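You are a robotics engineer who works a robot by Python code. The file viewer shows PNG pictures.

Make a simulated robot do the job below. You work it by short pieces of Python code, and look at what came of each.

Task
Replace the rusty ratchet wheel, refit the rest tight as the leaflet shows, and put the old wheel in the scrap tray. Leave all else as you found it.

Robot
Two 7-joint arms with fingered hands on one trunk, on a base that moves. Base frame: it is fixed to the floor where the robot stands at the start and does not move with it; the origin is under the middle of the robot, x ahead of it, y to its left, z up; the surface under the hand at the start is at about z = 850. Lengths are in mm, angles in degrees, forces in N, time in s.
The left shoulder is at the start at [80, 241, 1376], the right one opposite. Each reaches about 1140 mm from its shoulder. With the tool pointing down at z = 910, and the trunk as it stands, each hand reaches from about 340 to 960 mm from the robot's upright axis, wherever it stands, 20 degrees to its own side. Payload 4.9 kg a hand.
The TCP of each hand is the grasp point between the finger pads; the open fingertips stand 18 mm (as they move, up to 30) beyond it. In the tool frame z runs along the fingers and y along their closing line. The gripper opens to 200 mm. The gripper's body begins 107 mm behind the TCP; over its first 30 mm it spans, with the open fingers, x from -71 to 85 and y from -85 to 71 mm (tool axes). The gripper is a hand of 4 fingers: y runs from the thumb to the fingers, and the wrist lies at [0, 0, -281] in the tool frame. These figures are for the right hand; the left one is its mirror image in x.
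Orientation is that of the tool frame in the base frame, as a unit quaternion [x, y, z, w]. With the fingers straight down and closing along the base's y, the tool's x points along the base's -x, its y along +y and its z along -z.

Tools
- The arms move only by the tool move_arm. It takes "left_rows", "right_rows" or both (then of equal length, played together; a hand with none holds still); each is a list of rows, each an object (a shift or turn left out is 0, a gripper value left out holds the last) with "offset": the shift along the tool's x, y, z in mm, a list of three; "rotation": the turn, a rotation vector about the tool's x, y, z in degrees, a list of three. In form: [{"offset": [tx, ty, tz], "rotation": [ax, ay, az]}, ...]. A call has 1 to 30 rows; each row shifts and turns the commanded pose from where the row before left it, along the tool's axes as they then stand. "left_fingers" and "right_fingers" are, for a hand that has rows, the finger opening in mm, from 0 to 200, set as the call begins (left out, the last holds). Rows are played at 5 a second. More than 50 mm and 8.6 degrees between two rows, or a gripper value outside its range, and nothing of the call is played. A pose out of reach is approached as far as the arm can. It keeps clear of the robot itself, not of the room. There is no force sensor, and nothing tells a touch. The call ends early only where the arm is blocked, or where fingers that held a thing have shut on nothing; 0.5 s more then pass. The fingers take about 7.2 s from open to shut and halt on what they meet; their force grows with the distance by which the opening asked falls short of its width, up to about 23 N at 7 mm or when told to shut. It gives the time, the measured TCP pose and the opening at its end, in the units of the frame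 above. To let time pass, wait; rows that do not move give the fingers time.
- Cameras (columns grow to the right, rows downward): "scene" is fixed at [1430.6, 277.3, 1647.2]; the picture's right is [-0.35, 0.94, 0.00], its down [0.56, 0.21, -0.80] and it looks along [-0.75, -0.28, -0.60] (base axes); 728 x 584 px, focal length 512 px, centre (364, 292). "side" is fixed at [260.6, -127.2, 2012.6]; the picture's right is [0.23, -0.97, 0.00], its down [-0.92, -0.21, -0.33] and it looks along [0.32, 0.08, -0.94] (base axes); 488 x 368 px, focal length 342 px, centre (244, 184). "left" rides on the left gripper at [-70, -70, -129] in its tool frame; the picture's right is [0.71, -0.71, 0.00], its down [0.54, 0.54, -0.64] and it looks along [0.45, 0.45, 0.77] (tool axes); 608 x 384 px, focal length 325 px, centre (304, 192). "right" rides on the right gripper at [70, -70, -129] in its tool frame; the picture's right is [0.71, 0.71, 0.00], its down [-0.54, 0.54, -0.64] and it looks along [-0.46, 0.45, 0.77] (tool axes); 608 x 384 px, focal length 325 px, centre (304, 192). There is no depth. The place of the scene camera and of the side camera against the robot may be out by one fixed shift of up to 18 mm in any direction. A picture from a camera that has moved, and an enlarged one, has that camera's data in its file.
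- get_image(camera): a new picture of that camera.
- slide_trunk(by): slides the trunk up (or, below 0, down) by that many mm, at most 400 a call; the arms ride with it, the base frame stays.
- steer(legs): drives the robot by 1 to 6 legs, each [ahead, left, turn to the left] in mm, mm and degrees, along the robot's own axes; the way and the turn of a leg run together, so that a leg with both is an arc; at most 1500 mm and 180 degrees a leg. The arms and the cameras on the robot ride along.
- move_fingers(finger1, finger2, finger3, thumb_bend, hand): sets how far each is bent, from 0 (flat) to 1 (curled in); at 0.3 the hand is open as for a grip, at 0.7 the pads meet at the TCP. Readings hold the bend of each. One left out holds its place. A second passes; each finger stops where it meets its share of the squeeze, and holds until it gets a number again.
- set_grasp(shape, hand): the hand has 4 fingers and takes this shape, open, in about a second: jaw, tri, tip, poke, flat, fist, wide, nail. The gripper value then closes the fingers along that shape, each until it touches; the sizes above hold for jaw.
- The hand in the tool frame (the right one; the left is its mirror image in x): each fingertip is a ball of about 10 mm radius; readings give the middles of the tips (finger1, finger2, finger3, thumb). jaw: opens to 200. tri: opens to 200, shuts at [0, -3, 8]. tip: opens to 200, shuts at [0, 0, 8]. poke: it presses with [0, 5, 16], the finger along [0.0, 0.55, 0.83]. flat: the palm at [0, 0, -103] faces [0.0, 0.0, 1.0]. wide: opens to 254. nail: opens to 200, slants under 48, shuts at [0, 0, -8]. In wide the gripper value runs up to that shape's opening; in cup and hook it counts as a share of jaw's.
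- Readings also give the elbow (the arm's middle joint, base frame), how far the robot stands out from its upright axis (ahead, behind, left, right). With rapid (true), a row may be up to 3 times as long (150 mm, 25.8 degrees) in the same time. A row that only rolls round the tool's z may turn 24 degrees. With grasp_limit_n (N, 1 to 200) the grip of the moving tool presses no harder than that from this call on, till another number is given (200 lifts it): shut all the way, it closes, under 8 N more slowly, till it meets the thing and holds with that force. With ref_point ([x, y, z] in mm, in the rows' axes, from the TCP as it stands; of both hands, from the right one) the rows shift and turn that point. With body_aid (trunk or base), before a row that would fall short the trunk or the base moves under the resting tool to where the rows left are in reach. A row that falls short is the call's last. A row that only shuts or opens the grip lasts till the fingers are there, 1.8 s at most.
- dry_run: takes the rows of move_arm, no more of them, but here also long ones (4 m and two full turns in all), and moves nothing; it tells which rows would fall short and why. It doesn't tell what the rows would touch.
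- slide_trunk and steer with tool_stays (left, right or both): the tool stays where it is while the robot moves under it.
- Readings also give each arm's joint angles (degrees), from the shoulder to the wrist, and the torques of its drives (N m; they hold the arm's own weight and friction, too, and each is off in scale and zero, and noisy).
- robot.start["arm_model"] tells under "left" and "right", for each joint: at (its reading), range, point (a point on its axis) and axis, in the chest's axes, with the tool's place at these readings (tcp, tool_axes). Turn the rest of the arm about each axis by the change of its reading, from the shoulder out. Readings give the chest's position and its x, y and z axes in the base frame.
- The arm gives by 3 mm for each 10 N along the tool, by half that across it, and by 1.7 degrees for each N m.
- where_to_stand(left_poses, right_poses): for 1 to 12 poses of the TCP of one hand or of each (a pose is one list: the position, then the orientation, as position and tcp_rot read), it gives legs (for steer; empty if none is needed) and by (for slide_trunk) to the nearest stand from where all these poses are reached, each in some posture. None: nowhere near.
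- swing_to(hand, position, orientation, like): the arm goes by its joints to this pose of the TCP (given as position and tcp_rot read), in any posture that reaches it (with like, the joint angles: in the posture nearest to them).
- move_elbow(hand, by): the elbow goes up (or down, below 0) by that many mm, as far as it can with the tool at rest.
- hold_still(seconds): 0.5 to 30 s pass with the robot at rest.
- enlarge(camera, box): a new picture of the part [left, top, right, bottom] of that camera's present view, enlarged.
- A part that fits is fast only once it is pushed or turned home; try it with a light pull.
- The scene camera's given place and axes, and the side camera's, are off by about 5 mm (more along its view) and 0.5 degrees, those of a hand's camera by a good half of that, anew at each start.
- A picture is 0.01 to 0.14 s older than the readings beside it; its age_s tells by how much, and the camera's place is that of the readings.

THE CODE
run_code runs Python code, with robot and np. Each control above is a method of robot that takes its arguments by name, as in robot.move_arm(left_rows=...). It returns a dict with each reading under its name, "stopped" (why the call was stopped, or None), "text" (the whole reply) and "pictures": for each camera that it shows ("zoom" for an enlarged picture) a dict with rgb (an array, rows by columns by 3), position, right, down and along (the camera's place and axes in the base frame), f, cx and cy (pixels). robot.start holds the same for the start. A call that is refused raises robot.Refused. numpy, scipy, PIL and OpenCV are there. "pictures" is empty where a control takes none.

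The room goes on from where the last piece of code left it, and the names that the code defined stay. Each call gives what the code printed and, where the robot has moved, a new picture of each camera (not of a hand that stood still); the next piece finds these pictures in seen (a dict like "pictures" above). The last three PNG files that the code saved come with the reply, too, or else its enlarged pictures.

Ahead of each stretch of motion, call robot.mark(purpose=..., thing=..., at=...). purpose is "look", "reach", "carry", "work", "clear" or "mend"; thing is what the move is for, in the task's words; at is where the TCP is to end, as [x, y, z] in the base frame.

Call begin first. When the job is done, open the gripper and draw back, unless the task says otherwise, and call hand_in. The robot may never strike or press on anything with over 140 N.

Request:
begin()

```text
The code runs in /workdir/runs/start0.
clock: 0.0
left_position: [506.1, 516.7, 1078.1]
left_tcp_rot: [0.0, 1.0, 0.001, -0.001]
left_opening: 199.4
left_shape: jaw
left_bend: [0.3, 0.3, 0.3, 0.3]
left_fingertips: [[-110.0, 0.0, 7.8], [-0.2, 110.0, 7.9], [109.8, -0.7, 7.5], [0.9, -109.2, 8.3]]
left_joint angles: [-22.8, 79.2, 84.8, 119.8, -82.9, -99.8, -5.8]
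left_joint torques: [-4.6, 27.37, -11.55, 1.0, 0.14, 0.11, 0.22]
left_elbow: [500.5, 110.3, 1293.0]
right_position: [588.6, -336.6, 1019.4]
right_tcp_rot: [0.0, 1.0, 0.001, -0.001]
right_opening: 200.1
right_shape: jaw
right_bend: [0.3, 0.3, 0.3, 0.3]
right_fingertips: [[109.1, -0.4, 8.1], [0.0, 108.3, 8.6], [-108.2, 1.4, 8.5], [0.5, -110.4, 7.8]]
right_joint angles: [67.0, 76.6, -90.8, 117.6, 77.6, -95.4, -40.0]
right_joint torques: [1.1, 30.48, 15.8, 4.56, -0.31, -0.72, -0.05]
right_elbow: [288.6, -628.1, 1273.7]
trunk travel left (down, up): [-393.0, 447.0]
robot x, y, heading: [-1.7, -0.4, -0.0]
stands out: [709.0, 300.0, 638.0, 713.0]
chest position: [6.5, -2.4, 1375.0]
chest axes: [[1.0, 0.0, -0.0044], [0.0, 1.0, 0.0012], [0.0044, -0.0012, 1.0]]
at 0 s; pictures: scene, right, left, side
```

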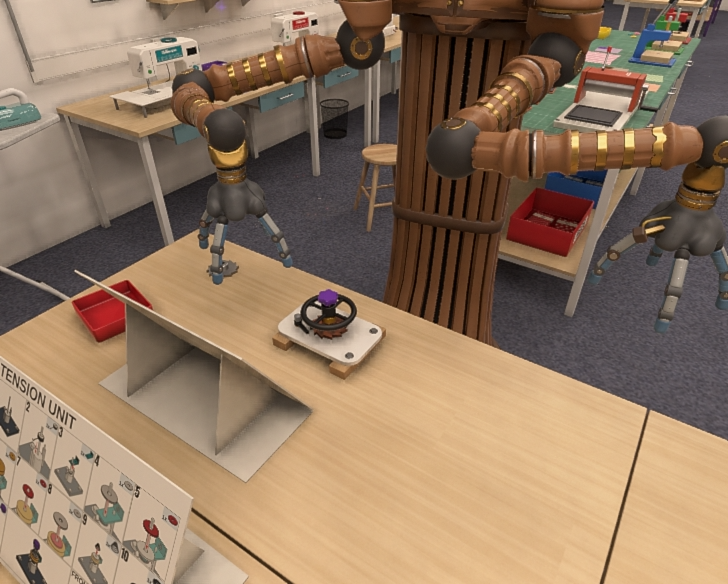

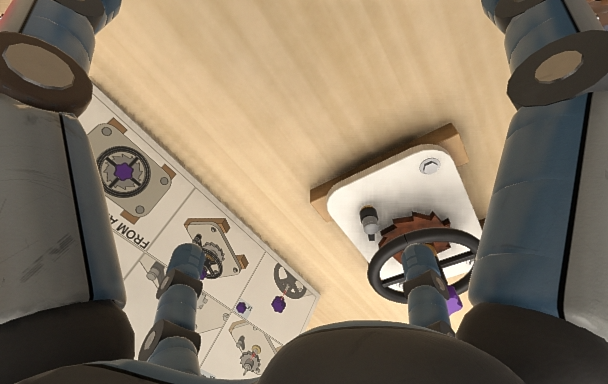

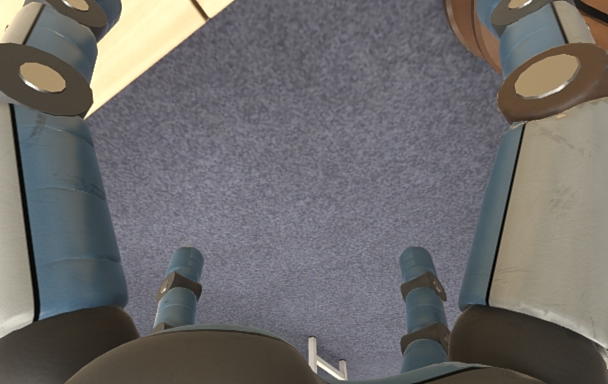

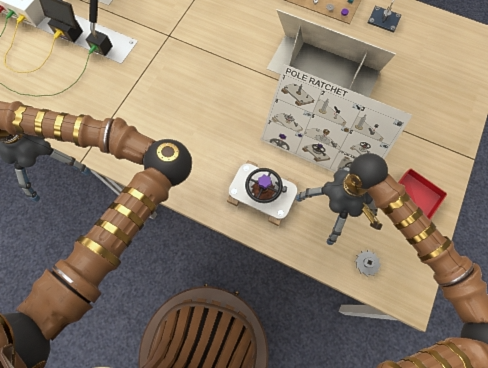

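```python
from PIL import Image
def sv(r,name,key='zoom'):
    p=r['pictures'][key]; Image.fromarray(p['rgb']).save(name); return p
r=robot.enlarge(camera='side',box=[255,55,415,185]); z1=sv(r,'a.png')
print(r['text']); print({k:v for k,v in z1.items() if k!='rgb'}, z1['rgb'].shape)
z2=sv(robot.enlarge(camera='side',box=[215,150,315,230]),'b.png')
z3=sv(robot.enlarge(camera='scene',box=[265,275,395,385]),'c.png')
print(robot.start.keys()); print(robot.start['arm_model'])
```

```text
2.83 times; it has an f, cx and cy of its own
{'position': array([ 260.6, -127.2, 2012.6]), 'right': array([ 0.2264, -0.974 ,  0.    ]), 'down': array([-0.9188, -0.2135, -0.332 ]), 'along': array([ 0.3234,  0.0751, -0.9433]), 'f': 969.5, 'cx': -13.6, 'cy': 365.2, 'age_s': 0.064} (368, 488, 3)
dict_keys(['stopped', 'text', 'clock', 'left_position', 'left_tcp_rot', 'left_opening', 'left_shape', 'left_bend', 'left_fingertips', 'left_joint angles', 'left_joint torques', 'left_elbow', 'right_position', 'right_tcp_rot', 'right_opening', 'right_shape', 'right_bend', 'right_fingertips', 'right_joint angles', 'right_joint torques', 'right_elbow', 'trunk travel left (down, up)', 'robot x, y, heading', 'stands out', 'chest position', 'chest axes', 'pictures', 'arm_model'])
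{'left': {'at': [-22.81, 79.17, 84.78, 119.76, -82.91, -99.84, -5.82], 'range': [[-107.0, 107.0], [-66.0, 124.0], [-147.0, 147.0], [2.0, 147.0], [-164.0, 164.0], [-115.0, 115.0], [-172.0, 172.0]], 'point': [[73.4, 242.7, 110.5], [73.9, 242.5, 0.2], [195.5, 191.4, -24.4], [495.8, 109.9, -78.1], [523.2, 244.4, -60.5], [494.7, 519.6, -13.0], [495.3, 519.5, -83.0]], 'axis': [[-0.0044, 0.0012, 1.0], [-0.3877, -0.9218, -0.0007], [-0.9062, 0.381, 0.1834], [0.1328, -0.1553, 0.9789], [0.1014, -0.9803, -0.1692], [0.9948, 0.1016, 0.0073], [-0.0074, 0.0009, 1.0]], 'slides': [False, False, False, False, False, False, False], 'tcp': [496.8, 519.4, -293.7], 'tool_axes': [[-1.0, -0.0002, -0.0074], [-0.0002, 1.0, -0.0009], [0.0074, -0.0009, -1.0]]}, 'right': {'at': [67.04, 76.59, -90.79, 117.57, 77.56, -95.37, -39.98], 'range': [[-107.0, 107.0], [-66.0, 124.0], [-147.0, 147.0], [2.0, 147.0], [-164.0, 164.0], [-115.0, 115.0], [-172.0, 172.0]], 'point': [[73.4, -239.2, 111.1], [73.9, -239.4, 0.8], [124.9, -359.6, -30.0], [282.1, -623.8, -102.2], [398.1, -548.3, -97.9], [577.5, -334.2, -70.5], [578.0, -334.3, -140.5]], 'axis': [[0.0044, -0.0012, -1.0], [-0.9208, -0.39, -0.0036], [0.3804, -0.896, -0.2293], [0.0988, -0.2071, 0.9733], [0.6391, 0.7629, 0.0975], [0.7661, -0.6426, 0.0069], [0.0078, -0.0014, -1.0]], 'slides': [False, False, False, False, False, False, False], 'tcp': [579.7, -334.6, -351.2], 'tool_axes': [[-1.0, 0.0002, -0.0078], [0.0002, 1.0, -0.0014], [0.0078, -0.0014, -1.0]]}}
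at 0 s; pictures: a.png, b.png, c.png
```

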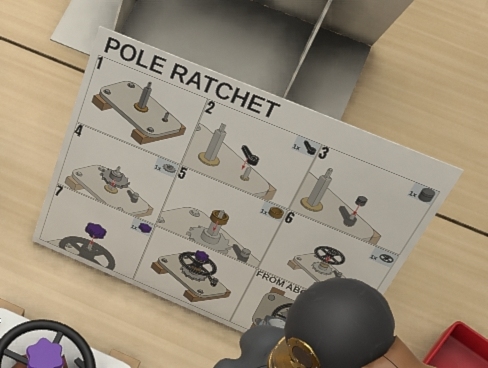

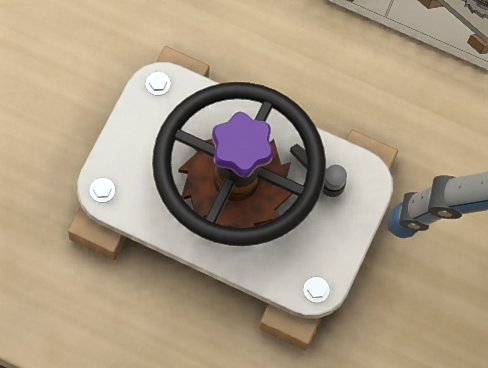

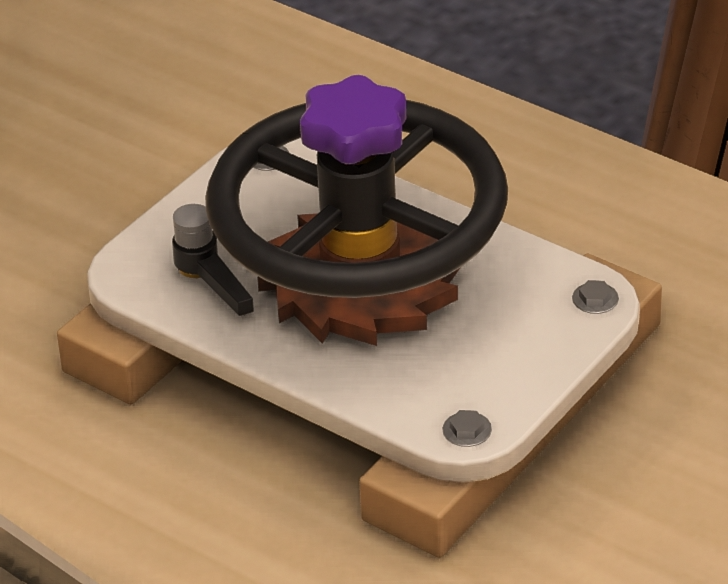

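```python
def zoom(cam,box,name,s=2):
    p=robot.enlarge(camera=cam,box=box)['pictures']['zoom']
    im=Image.fromarray(p['rgb']); 
    if s!=1: im=im.resize((int(im.width*s),int(im.height*s)),Image.LANCZOS)
    im.save(name); p=dict(p); p['s']=s; return p
zoom('side',[270,68,340,120],'a.png')
zoom('side',[315,82,385,135],'b.png')
zoom('side',[345,95,415,148],'c.png')
```

```text
at 0 s; pictures: a.png, b.png, c.png
```

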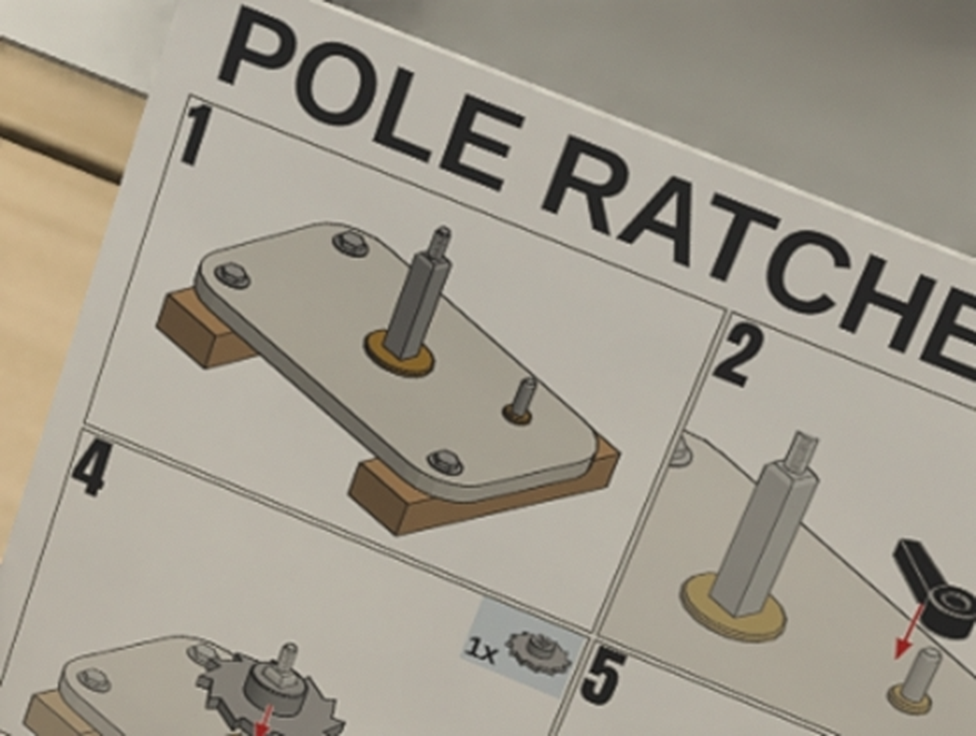

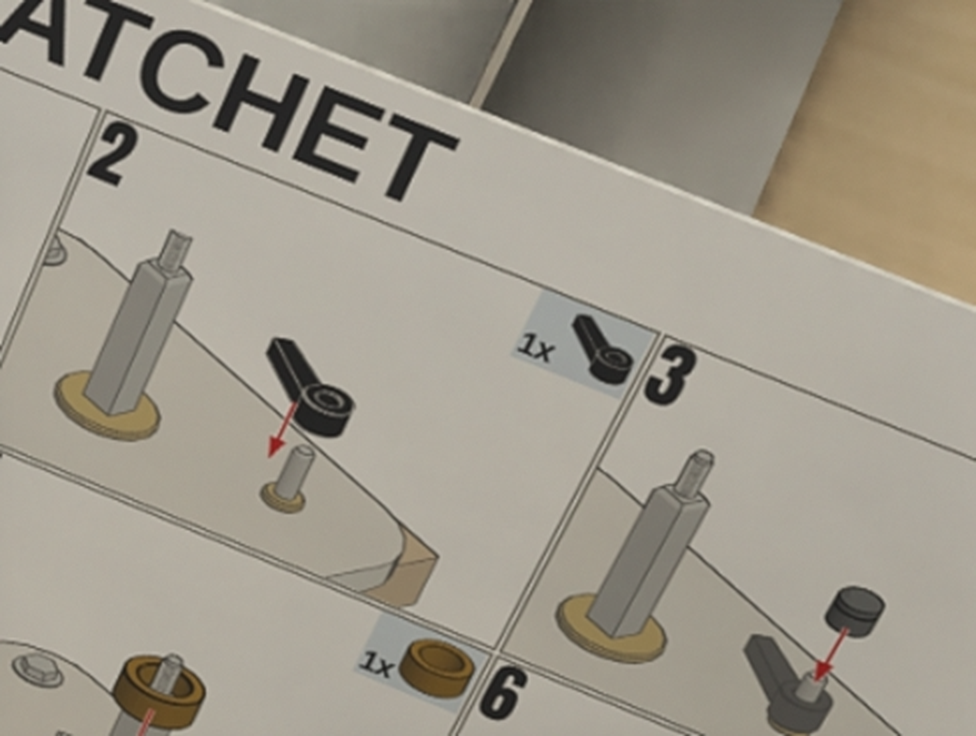

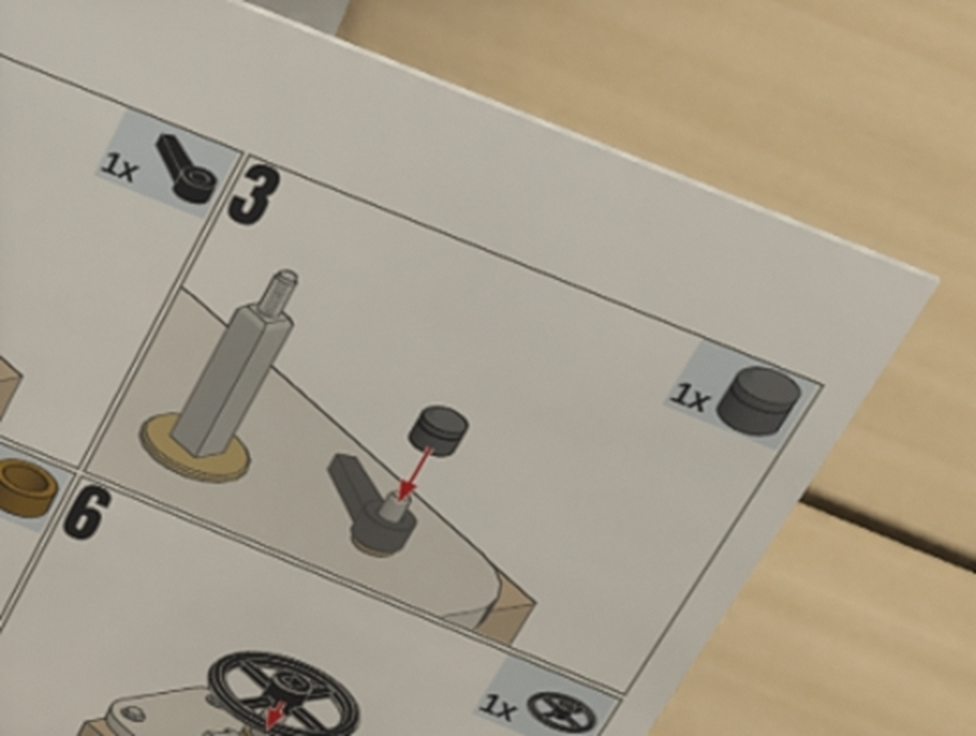

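```python
zoom('side',[262,100,332,152],'a.png')
zoom('side',[298,118,368,170],'b.png')
zoom('right',[70,90,230,260],'c.png')
```

```text
at 0 s; pictures: a.png, b.png, c.png
```

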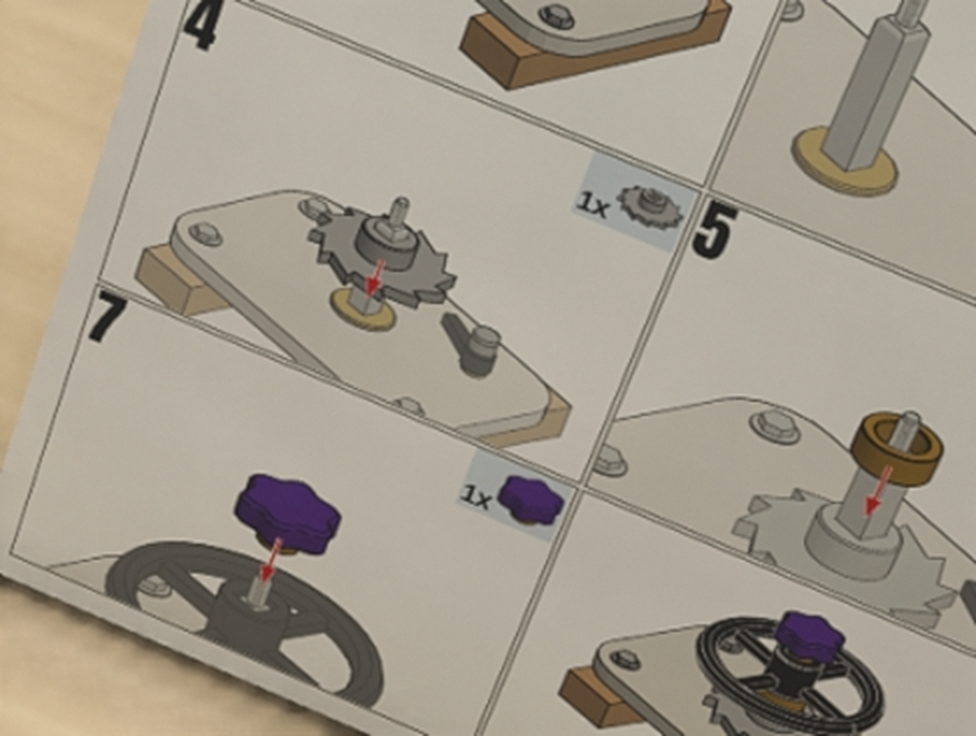

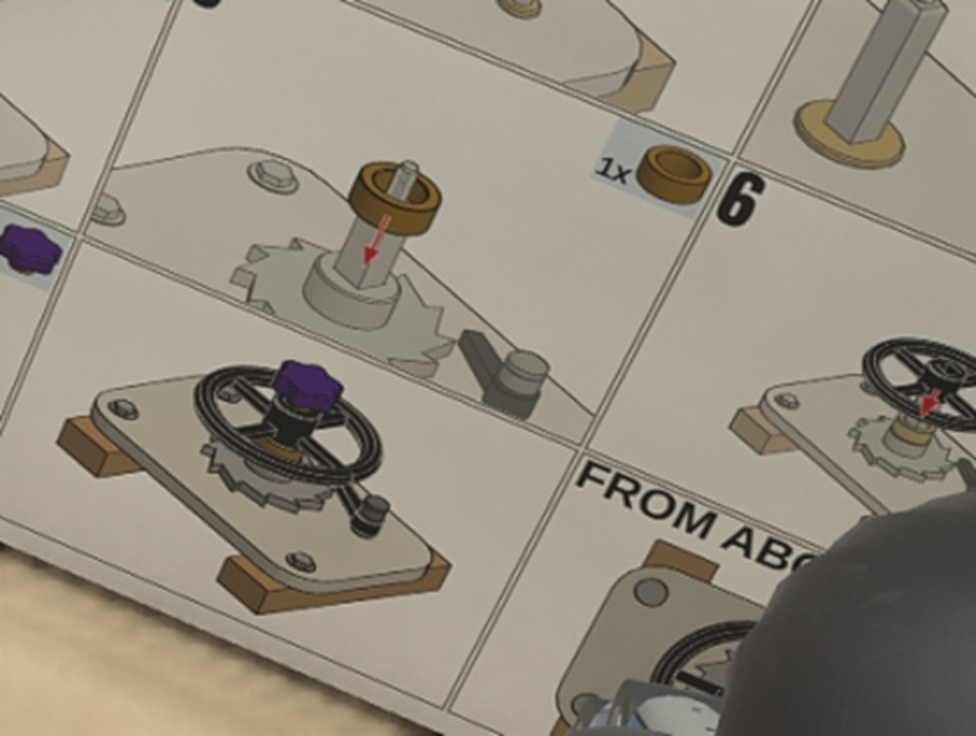

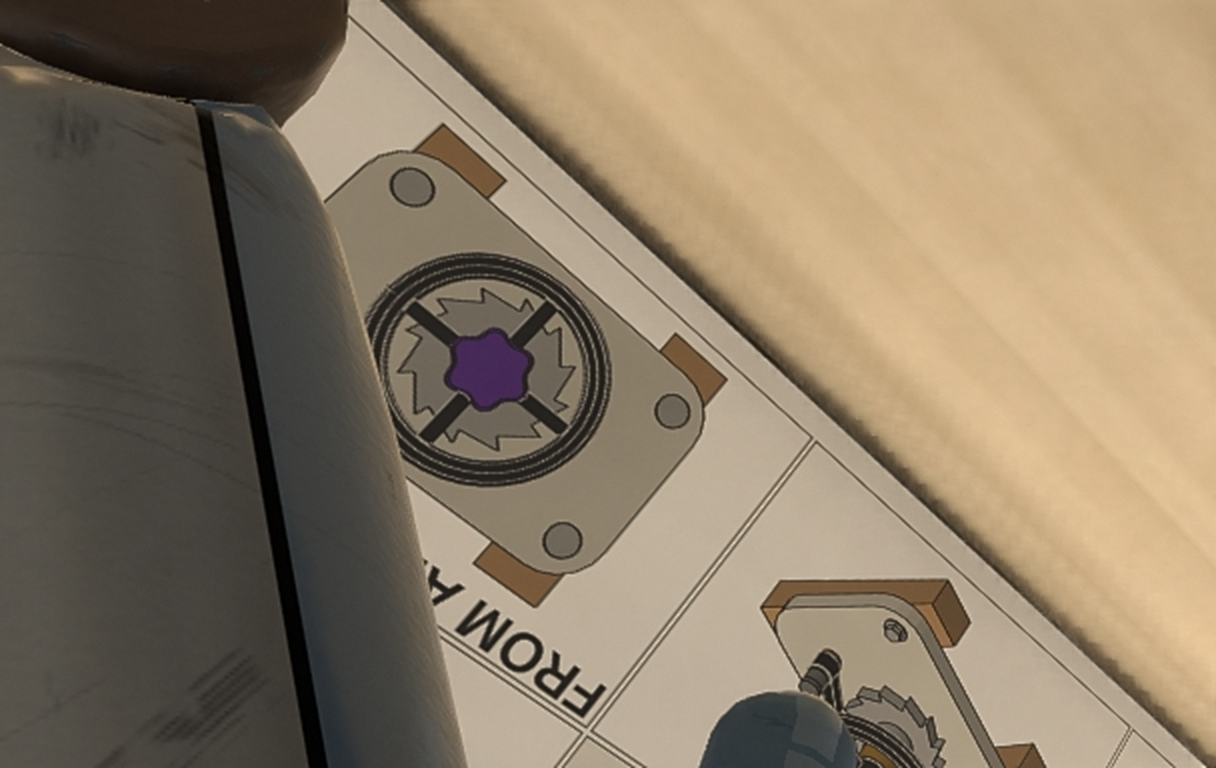

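```python
Zs_new=zoom('side',[338,240,398,285],'a.png')
Zc_new=zoom('scene',[185,235,265,299],'b.png',1.5)
Zr=zoom('right',[300,110,500,330],'c.png')
```

```text
at 0 s; pictures: a.png, b.png, c.png
```

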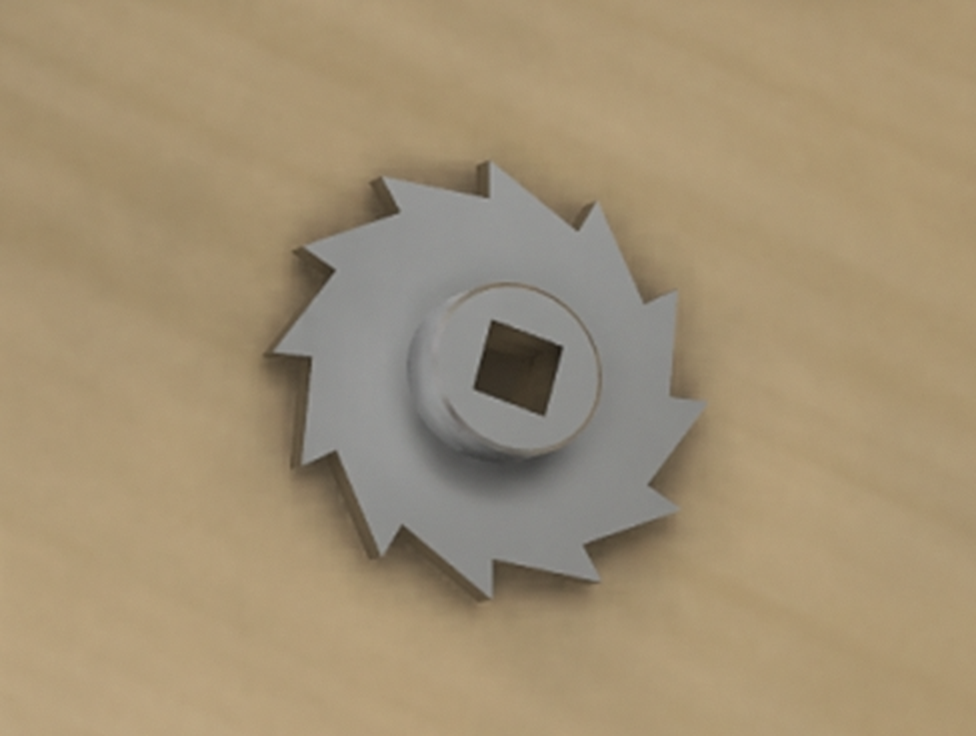

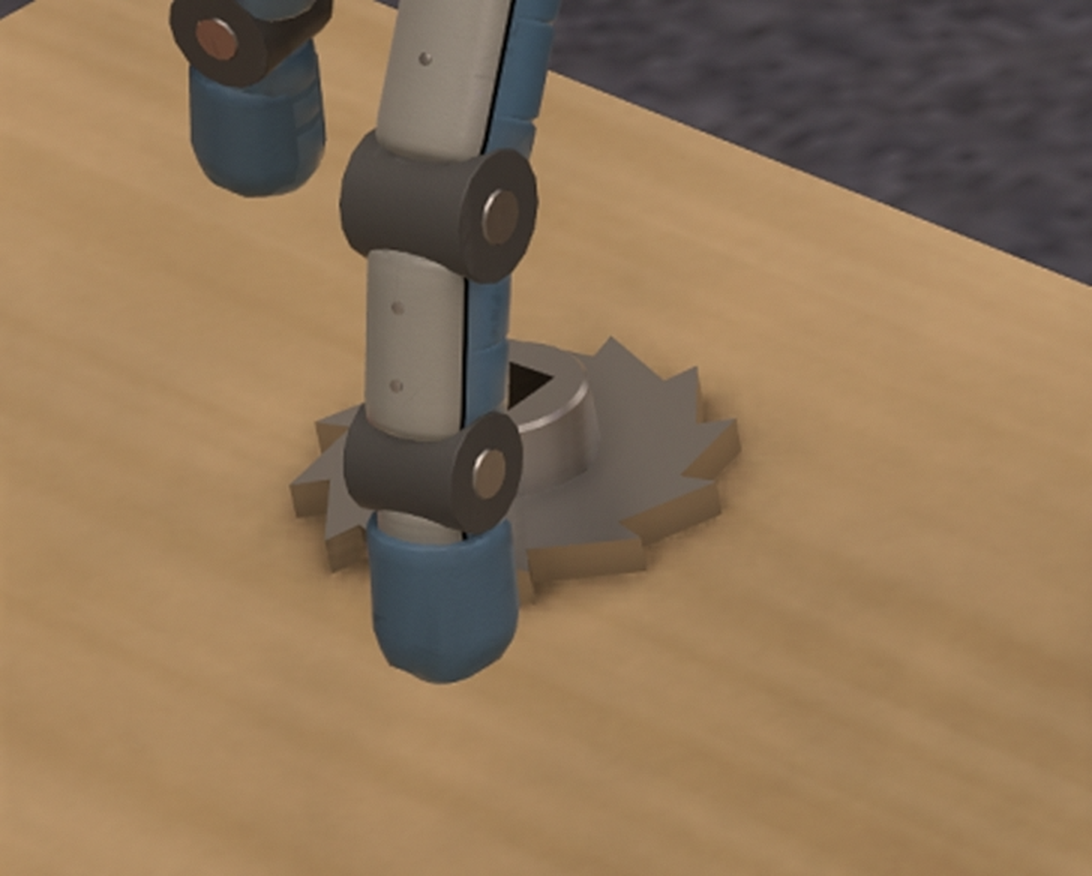

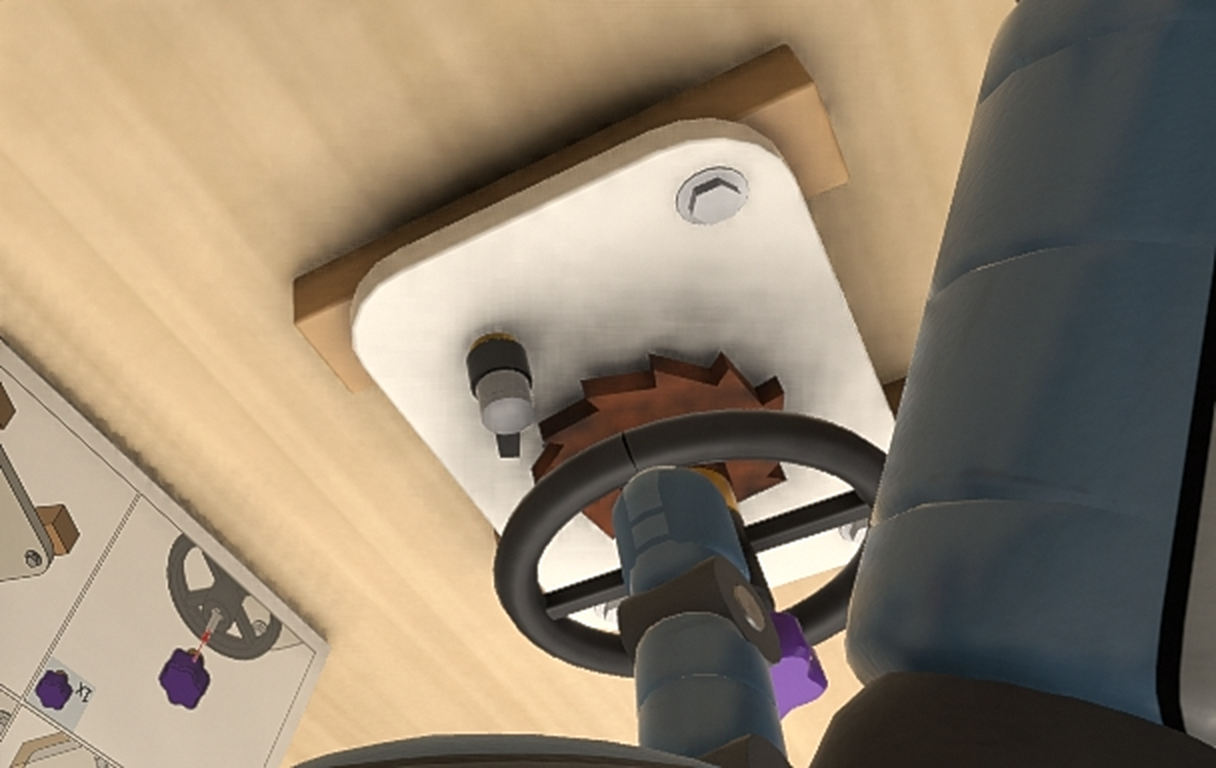

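```python
import cv2
from scipy.spatial.transform import Rotation as Ro
from scipy.optimize import least_squares
np.set_printoptions(precision=2,suppress=True,linewidth=150)
def ray(p,u,v):
    s=p.get('s',1); u=(u+0.5)/s-0.5; v=(v+0.5)/s-0.5
    d=np.array(p['along'])+np.array(p['right'])*(u-p['cx'])/p['f']+np.array(p['down'])*(v-p['cy'])/p['f']
    return np.array(p['position'],float),d/np.linalg.norm(d)
def atz(p,u,v,z):
    o,d=ray(p,u,v); return o+d*(z-o[2])/d[2]
def proj(p,X):
    X=np.array(X,float)-p['position']; z=X@p['along']; s=p.get('s',1)
    u=p['cx']+p['f']*(X@p['right'])/z; v=p['cy']+p['f']*(X@p['down'])/z
    return np.stack([(u+0.5)*s-0.5,(v+0.5)*s-0.5],-1)
def tri(*obs):
    A=np.zeros((3,3));b=np.zeros(3);rs=[ray(*o) for o in obs]
    for o,d in rs:
        M=np.eye(3)-np.outer(d,d);A+=M;b+=M@o
    X=np.linalg.solve(A,b)
    return X,[round(float(np.linalg.norm(np.cross(X-o,d))),2) for o,d in rs]
Zs=zoom('side',[222,160,302,220],'a.png',2.5)
Zc=zoom('scene',[268,282,388,378],'b.png',1.7)
for k,p in robot.start['pictures'].items(): print(k,{a:b for a,b in p.items() if a!='rgb'})
print({a:b for a,b in Zs.items() if a!='rgb'},{a:b for a,b in Zc.items() if a!='rgb'})
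```

```text
scene {'position': array([1430.6,  277.3, 1647.2]), 'right': array([-0.35,  0.94,  0.  ]), 'down': array([ 0.56,  0.21, -0.8 ]), 'along': array([-0.75, -0.28, -0.6 ]), 'f': 512.1, 'cx': 364.0, 'cy': 292.0, 'age_s': 0.116}
right {'position': array([ 518.7, -406.8, 1146.9]), 'right': array([-0.71,  0.71,  0.  ]), 'down': array([0.54, 0.54, 0.64]), 'along': array([ 0.45,  0.46, -0.77]), 'f': 324.8, 'cx': 304.0, 'cy': 192.0, 'age_s': 0.042}
left {'position': array([ 575.9,  448.2, 1207.3]), 'right': array([-0.71, -0.71, -0.  ]), 'down': array([-0.54,  0.54,  0.64]), 'along': array([-0.45,  0.46, -0.76]), 'f': 324.8, 'cx': 304.0, 'cy': 192.0, 'age_s': 0.045}
side {'position': array([ 260.6, -127.2, 2012.6]), 'right': array([ 0.23, -0.97,  0.  ]), 'down': array([-0.92, -0.21, -0.33]), 'along': array([ 0.32,  0.08, -0.94]), 'f': 342.5, 'cx': 244.0, 'cy': 184.0, 'age_s': 0.064}
{'position': array([ 260.6, -127.2, 2012.6]), 'right': array([ 0.23, -0.97,  0.  ]), 'down': array([-0.92, -0.21, -0.33]), 'along': array([ 0.32,  0.08, -0.94]), 'f': 2089.3, 'cx': 134.2, 'cy': 147.4, 'age_s': 0.064, 's': 2.5} {'position': array([1430.6,  277.3, 1647.2]), 'right': array([-0.35,  0.94,  0.  ]), 'down': array([ 0.56,  0.21, -0.8 ]), 'along': array([-0.75, -0.28, -0.6 ]), 'f': 3106.7, 'cx': 582.4, 'cy': 61.5, 'age_s': 0.116, 's': 1.7}
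at 0 s; pictures: a.png, b.png
```

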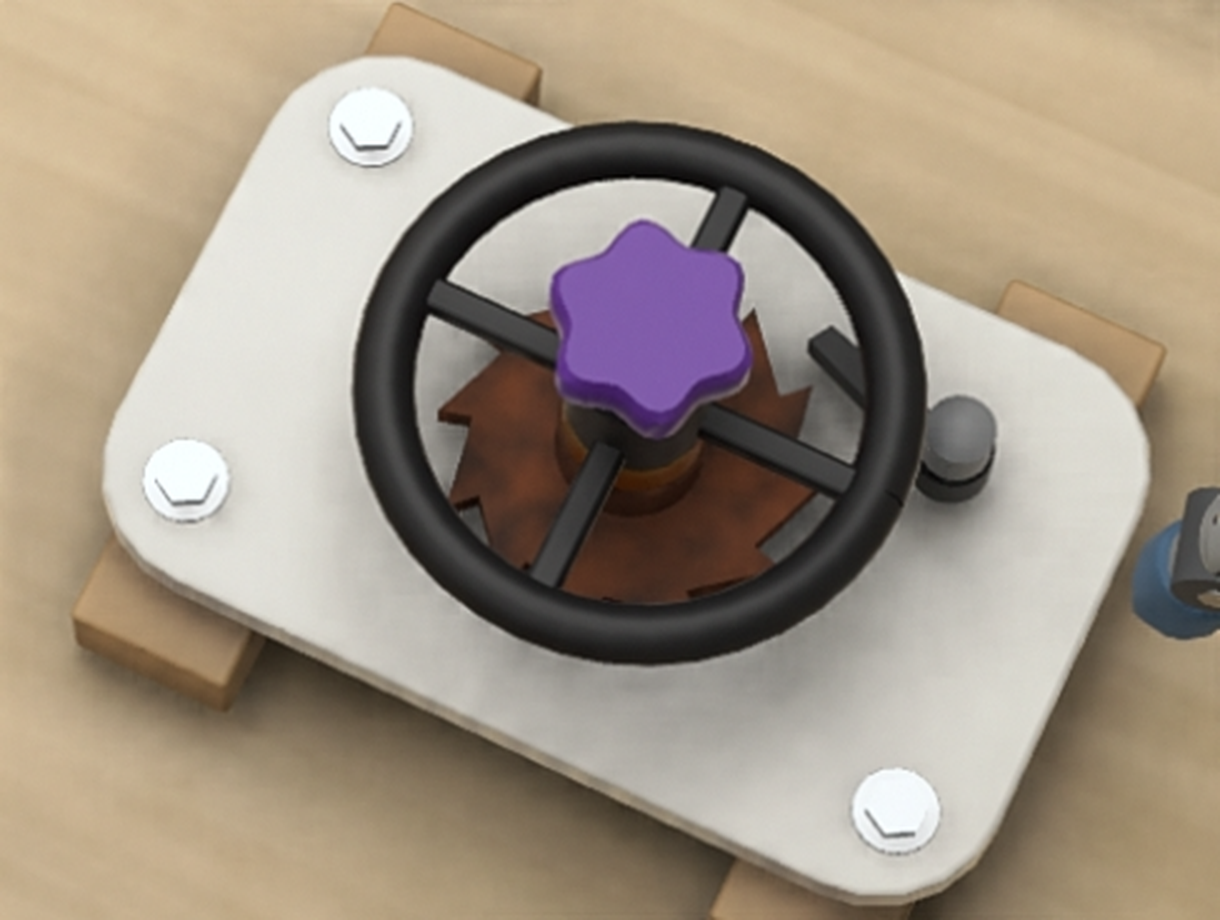

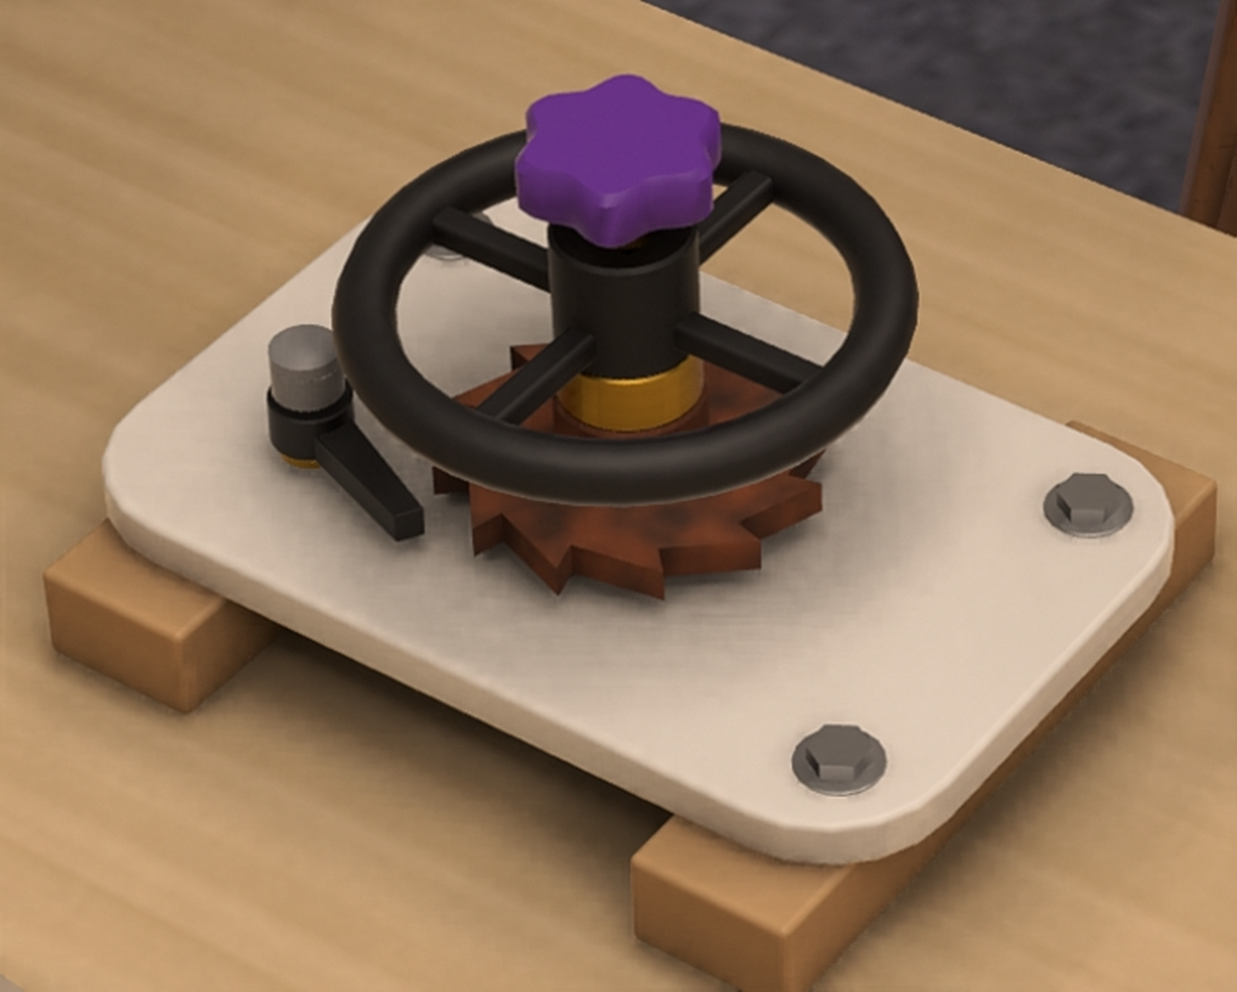

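```python
def ray(p,u,v):
    s=p.get('s',1); u=u/s; v=v/s
    d=np.array(p['along'])+np.array(p['right'])*(u-p['cx'])/p['f']+np.array(p['down'])*(v-p['cy'])/p['f']
    return np.array(p['position'],float),d/np.linalg.norm(d)
def proj(p,X):
    X=np.array(X,float)-p['position']; z=X@p['along']; s=p.get('s',1)
    u=p['cx']+p['f']*(X@p['right'])/z; v=p['cy']+p['f']*(X@p['down'])/z
    return np.stack([u*s,v*s],-1)
print('knob top',tri((Zs,651,316),(Zc,618,137)))
print('bolt FL',tri((Zs,371,123),(Zc,838,746)))
print('bolt NL',tri((Zs,186,476),(Zc,1088,492)))
print('pawl cap',tri((Zs,962,427),(Zc,302,348)),tri((Zs,962,427),(Zr,508,415)),tri((Zc,302,348),(Zr,508,415)))
print('bolt NR',tri((Zs,896,808),(Zr,715,203)))
print('foot FR outer top',tri((Zs,1165,350),(Zc,45,574)),tri((Zs,1165,350),(Zr,295,321)),tri((Zc,45,574),(Zr,295,321)))
print('foot FR outer bottom',tri((Zc,52,648),(Zr,294,281)))
print('foot FR inner top',tri((Zs,1016,282),(Zc,180,640)))
print('foot FL inner top',tri((Zs,541,68),(Zc,633,862)))
print('foot FL outer top',tri((Zs,396,3),(Zc,785,935)))
print('foot NL outer top',tri((Zs,74,618),(Zc,1216,484)))
print('rim centre',tri((Zs,640,392),(Zc,625,312)))
T1=zoom('scene',[190,200,310,296],'a.png',1.5)
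T2=zoom('side',[290,170,390,250],'b.png',2)
T3=zoom('side',[385,155,465,230],'c.png',2)
st=robot.start
R=Ro.from_quat(st['right_tcp_rot']); tips=R.apply(st['right_fingertips'])+st['right_position']
print(tips); print(proj(T1,tips)); print(proj(T2,tips))
```

```text
knob top (array([ 637.95, -106.13,  987.25]), [1.07, 1.07])
bolt FL (array([703.09, -31.93, 896.69]), [0.88, 0.88])
bolt NL (array([610.36, -10.78, 896.76]), [0.68, 0.68])
pawl cap (array([ 652.42, -177.33,  921.18]), [0.77, 0.77]) (array([ 651.63, -177.68,  908.83]), [5.3, 5.3]) (array([ 643.52, -181.99,  912.72]), [0.31, 0.31])
bolt NR (array([ 568.72, -182.71,  885.94]), [5.36, 5.36])
foot FR outer top (array([ 696.59, -221.26,  878.76]), [0.88, 0.88]) (array([ 698.18, -221.92,  862.81]), [4.81, 4.81]) (array([ 688.27, -226.2 ,  870.  ]), [0.26, 0.26])
foot FR outer bottom (array([ 688.95, -226.13,  848.78]), [0.19, 0.19])
foot FR inner top (array([ 705.11, -184.33,  878.64]), [1.34, 1.34])
foot FL inner top (array([732.54, -65.9 , 879.04]), [1.22, 1.22])
foot FL outer top (array([740.9 , -28.94, 879.26]), [1.33, 1.33])
foot NL outer top (array([577.54,   7.87, 878.27]), [0.68, 0.68])
rim centre (array([ 637.62, -106.64,  940.17]), [0.92, 0.92])
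[[ 479.48 -336.98 1011.52]
 [ 588.58 -228.28 1011.02]
 [ 696.78 -335.18 1010.69]
 [ 588.08 -446.98 1011.38]]
[[707.01 287.19]
 [876.3  573.19]
 [260.51 721.72]
 [129.99 408.  ]]
[[405.31 683.85]
 [126.44 288.14]
 [491.71  58.97]
 [788.68 435.16]]
at 0 s; pictures: a.png, b.png, c.png
```

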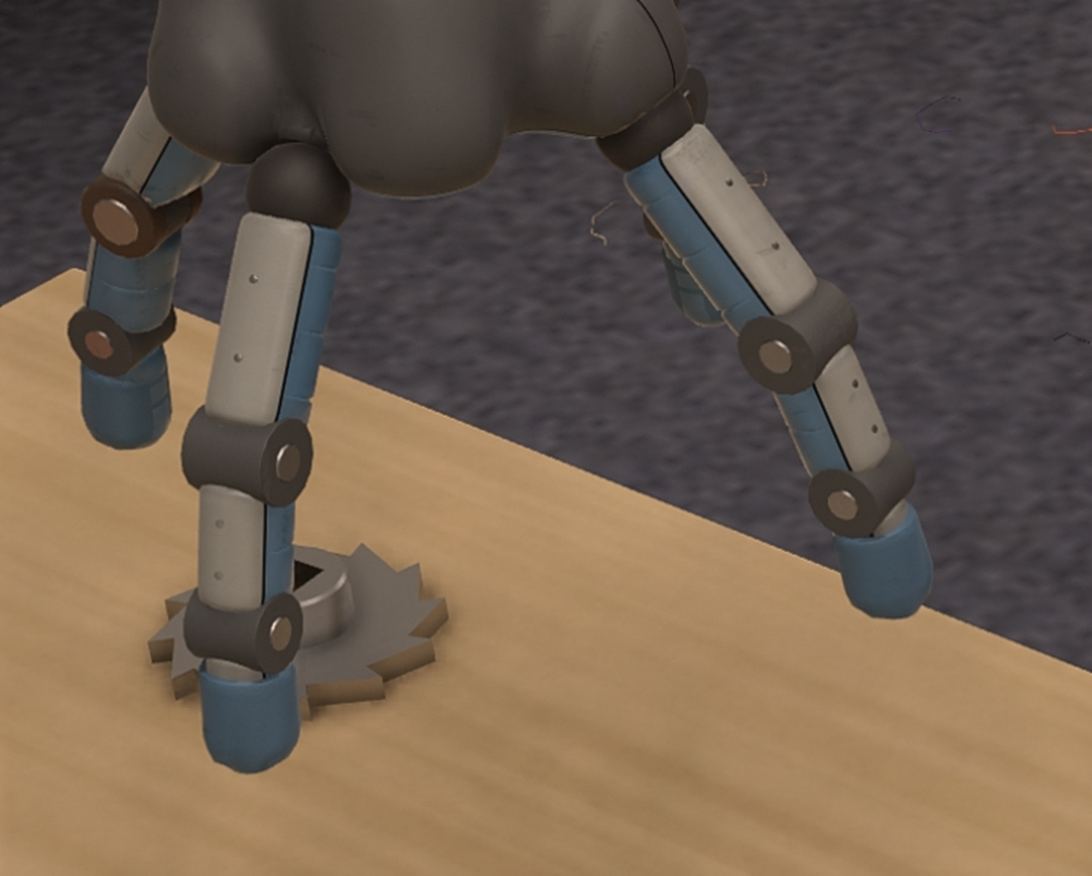

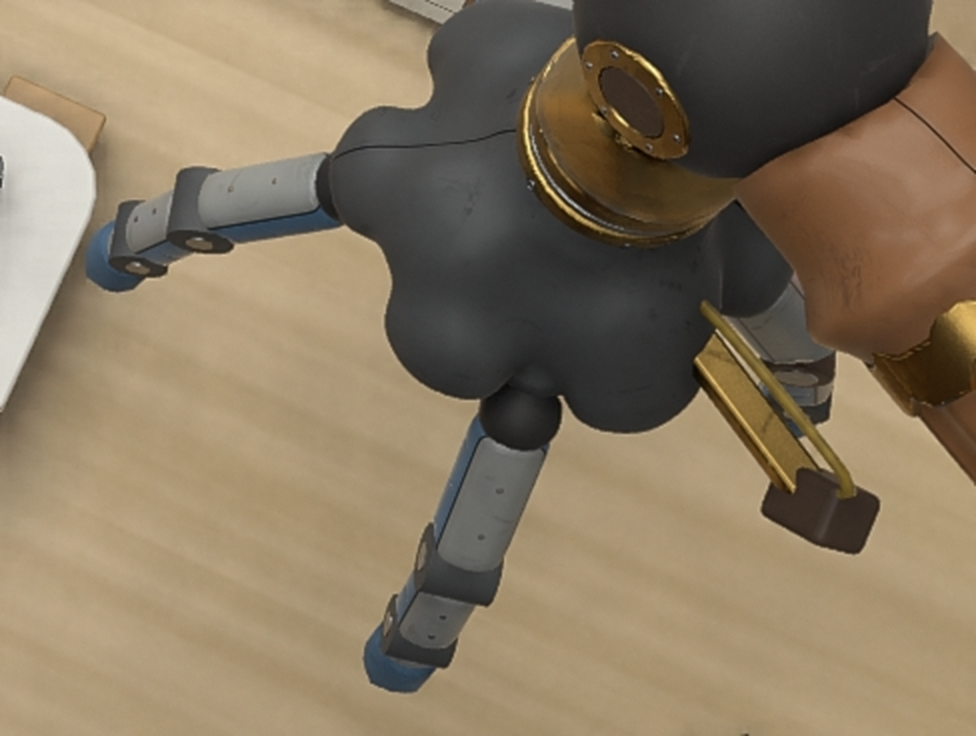

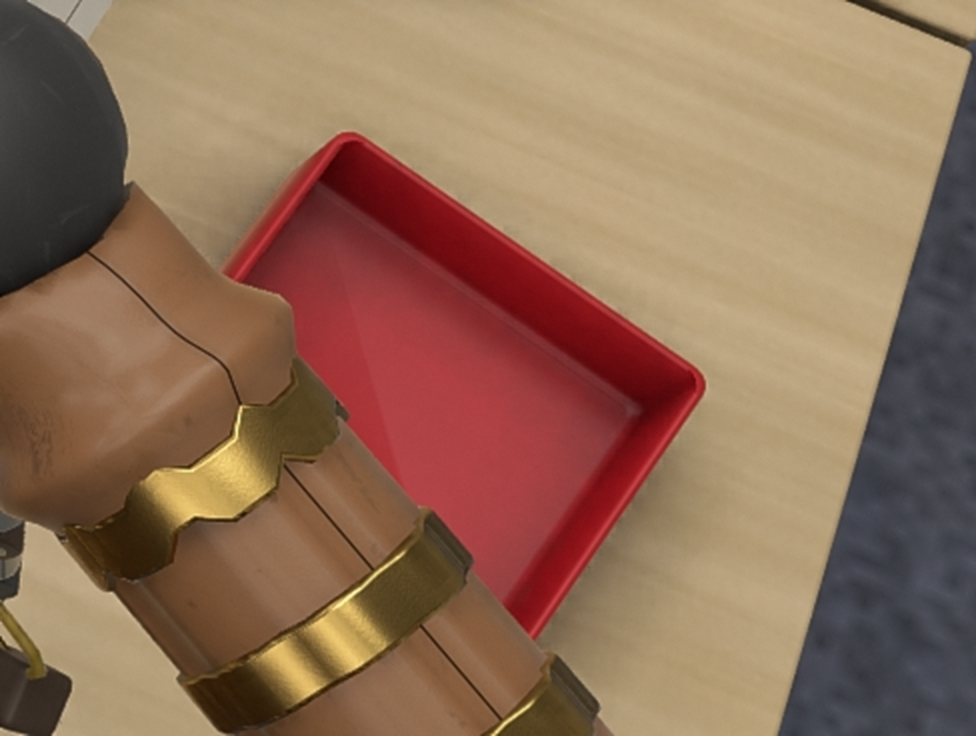

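```python
zoom('right',[225,250,325,325],'a.png',2)
zoom('right',[205,305,305,384],'b.png',2)
zoom('side',[290,0,410,60],'c.png',2)
```

```text
at 0 s; pictures: a.png, b.png, c.png
```

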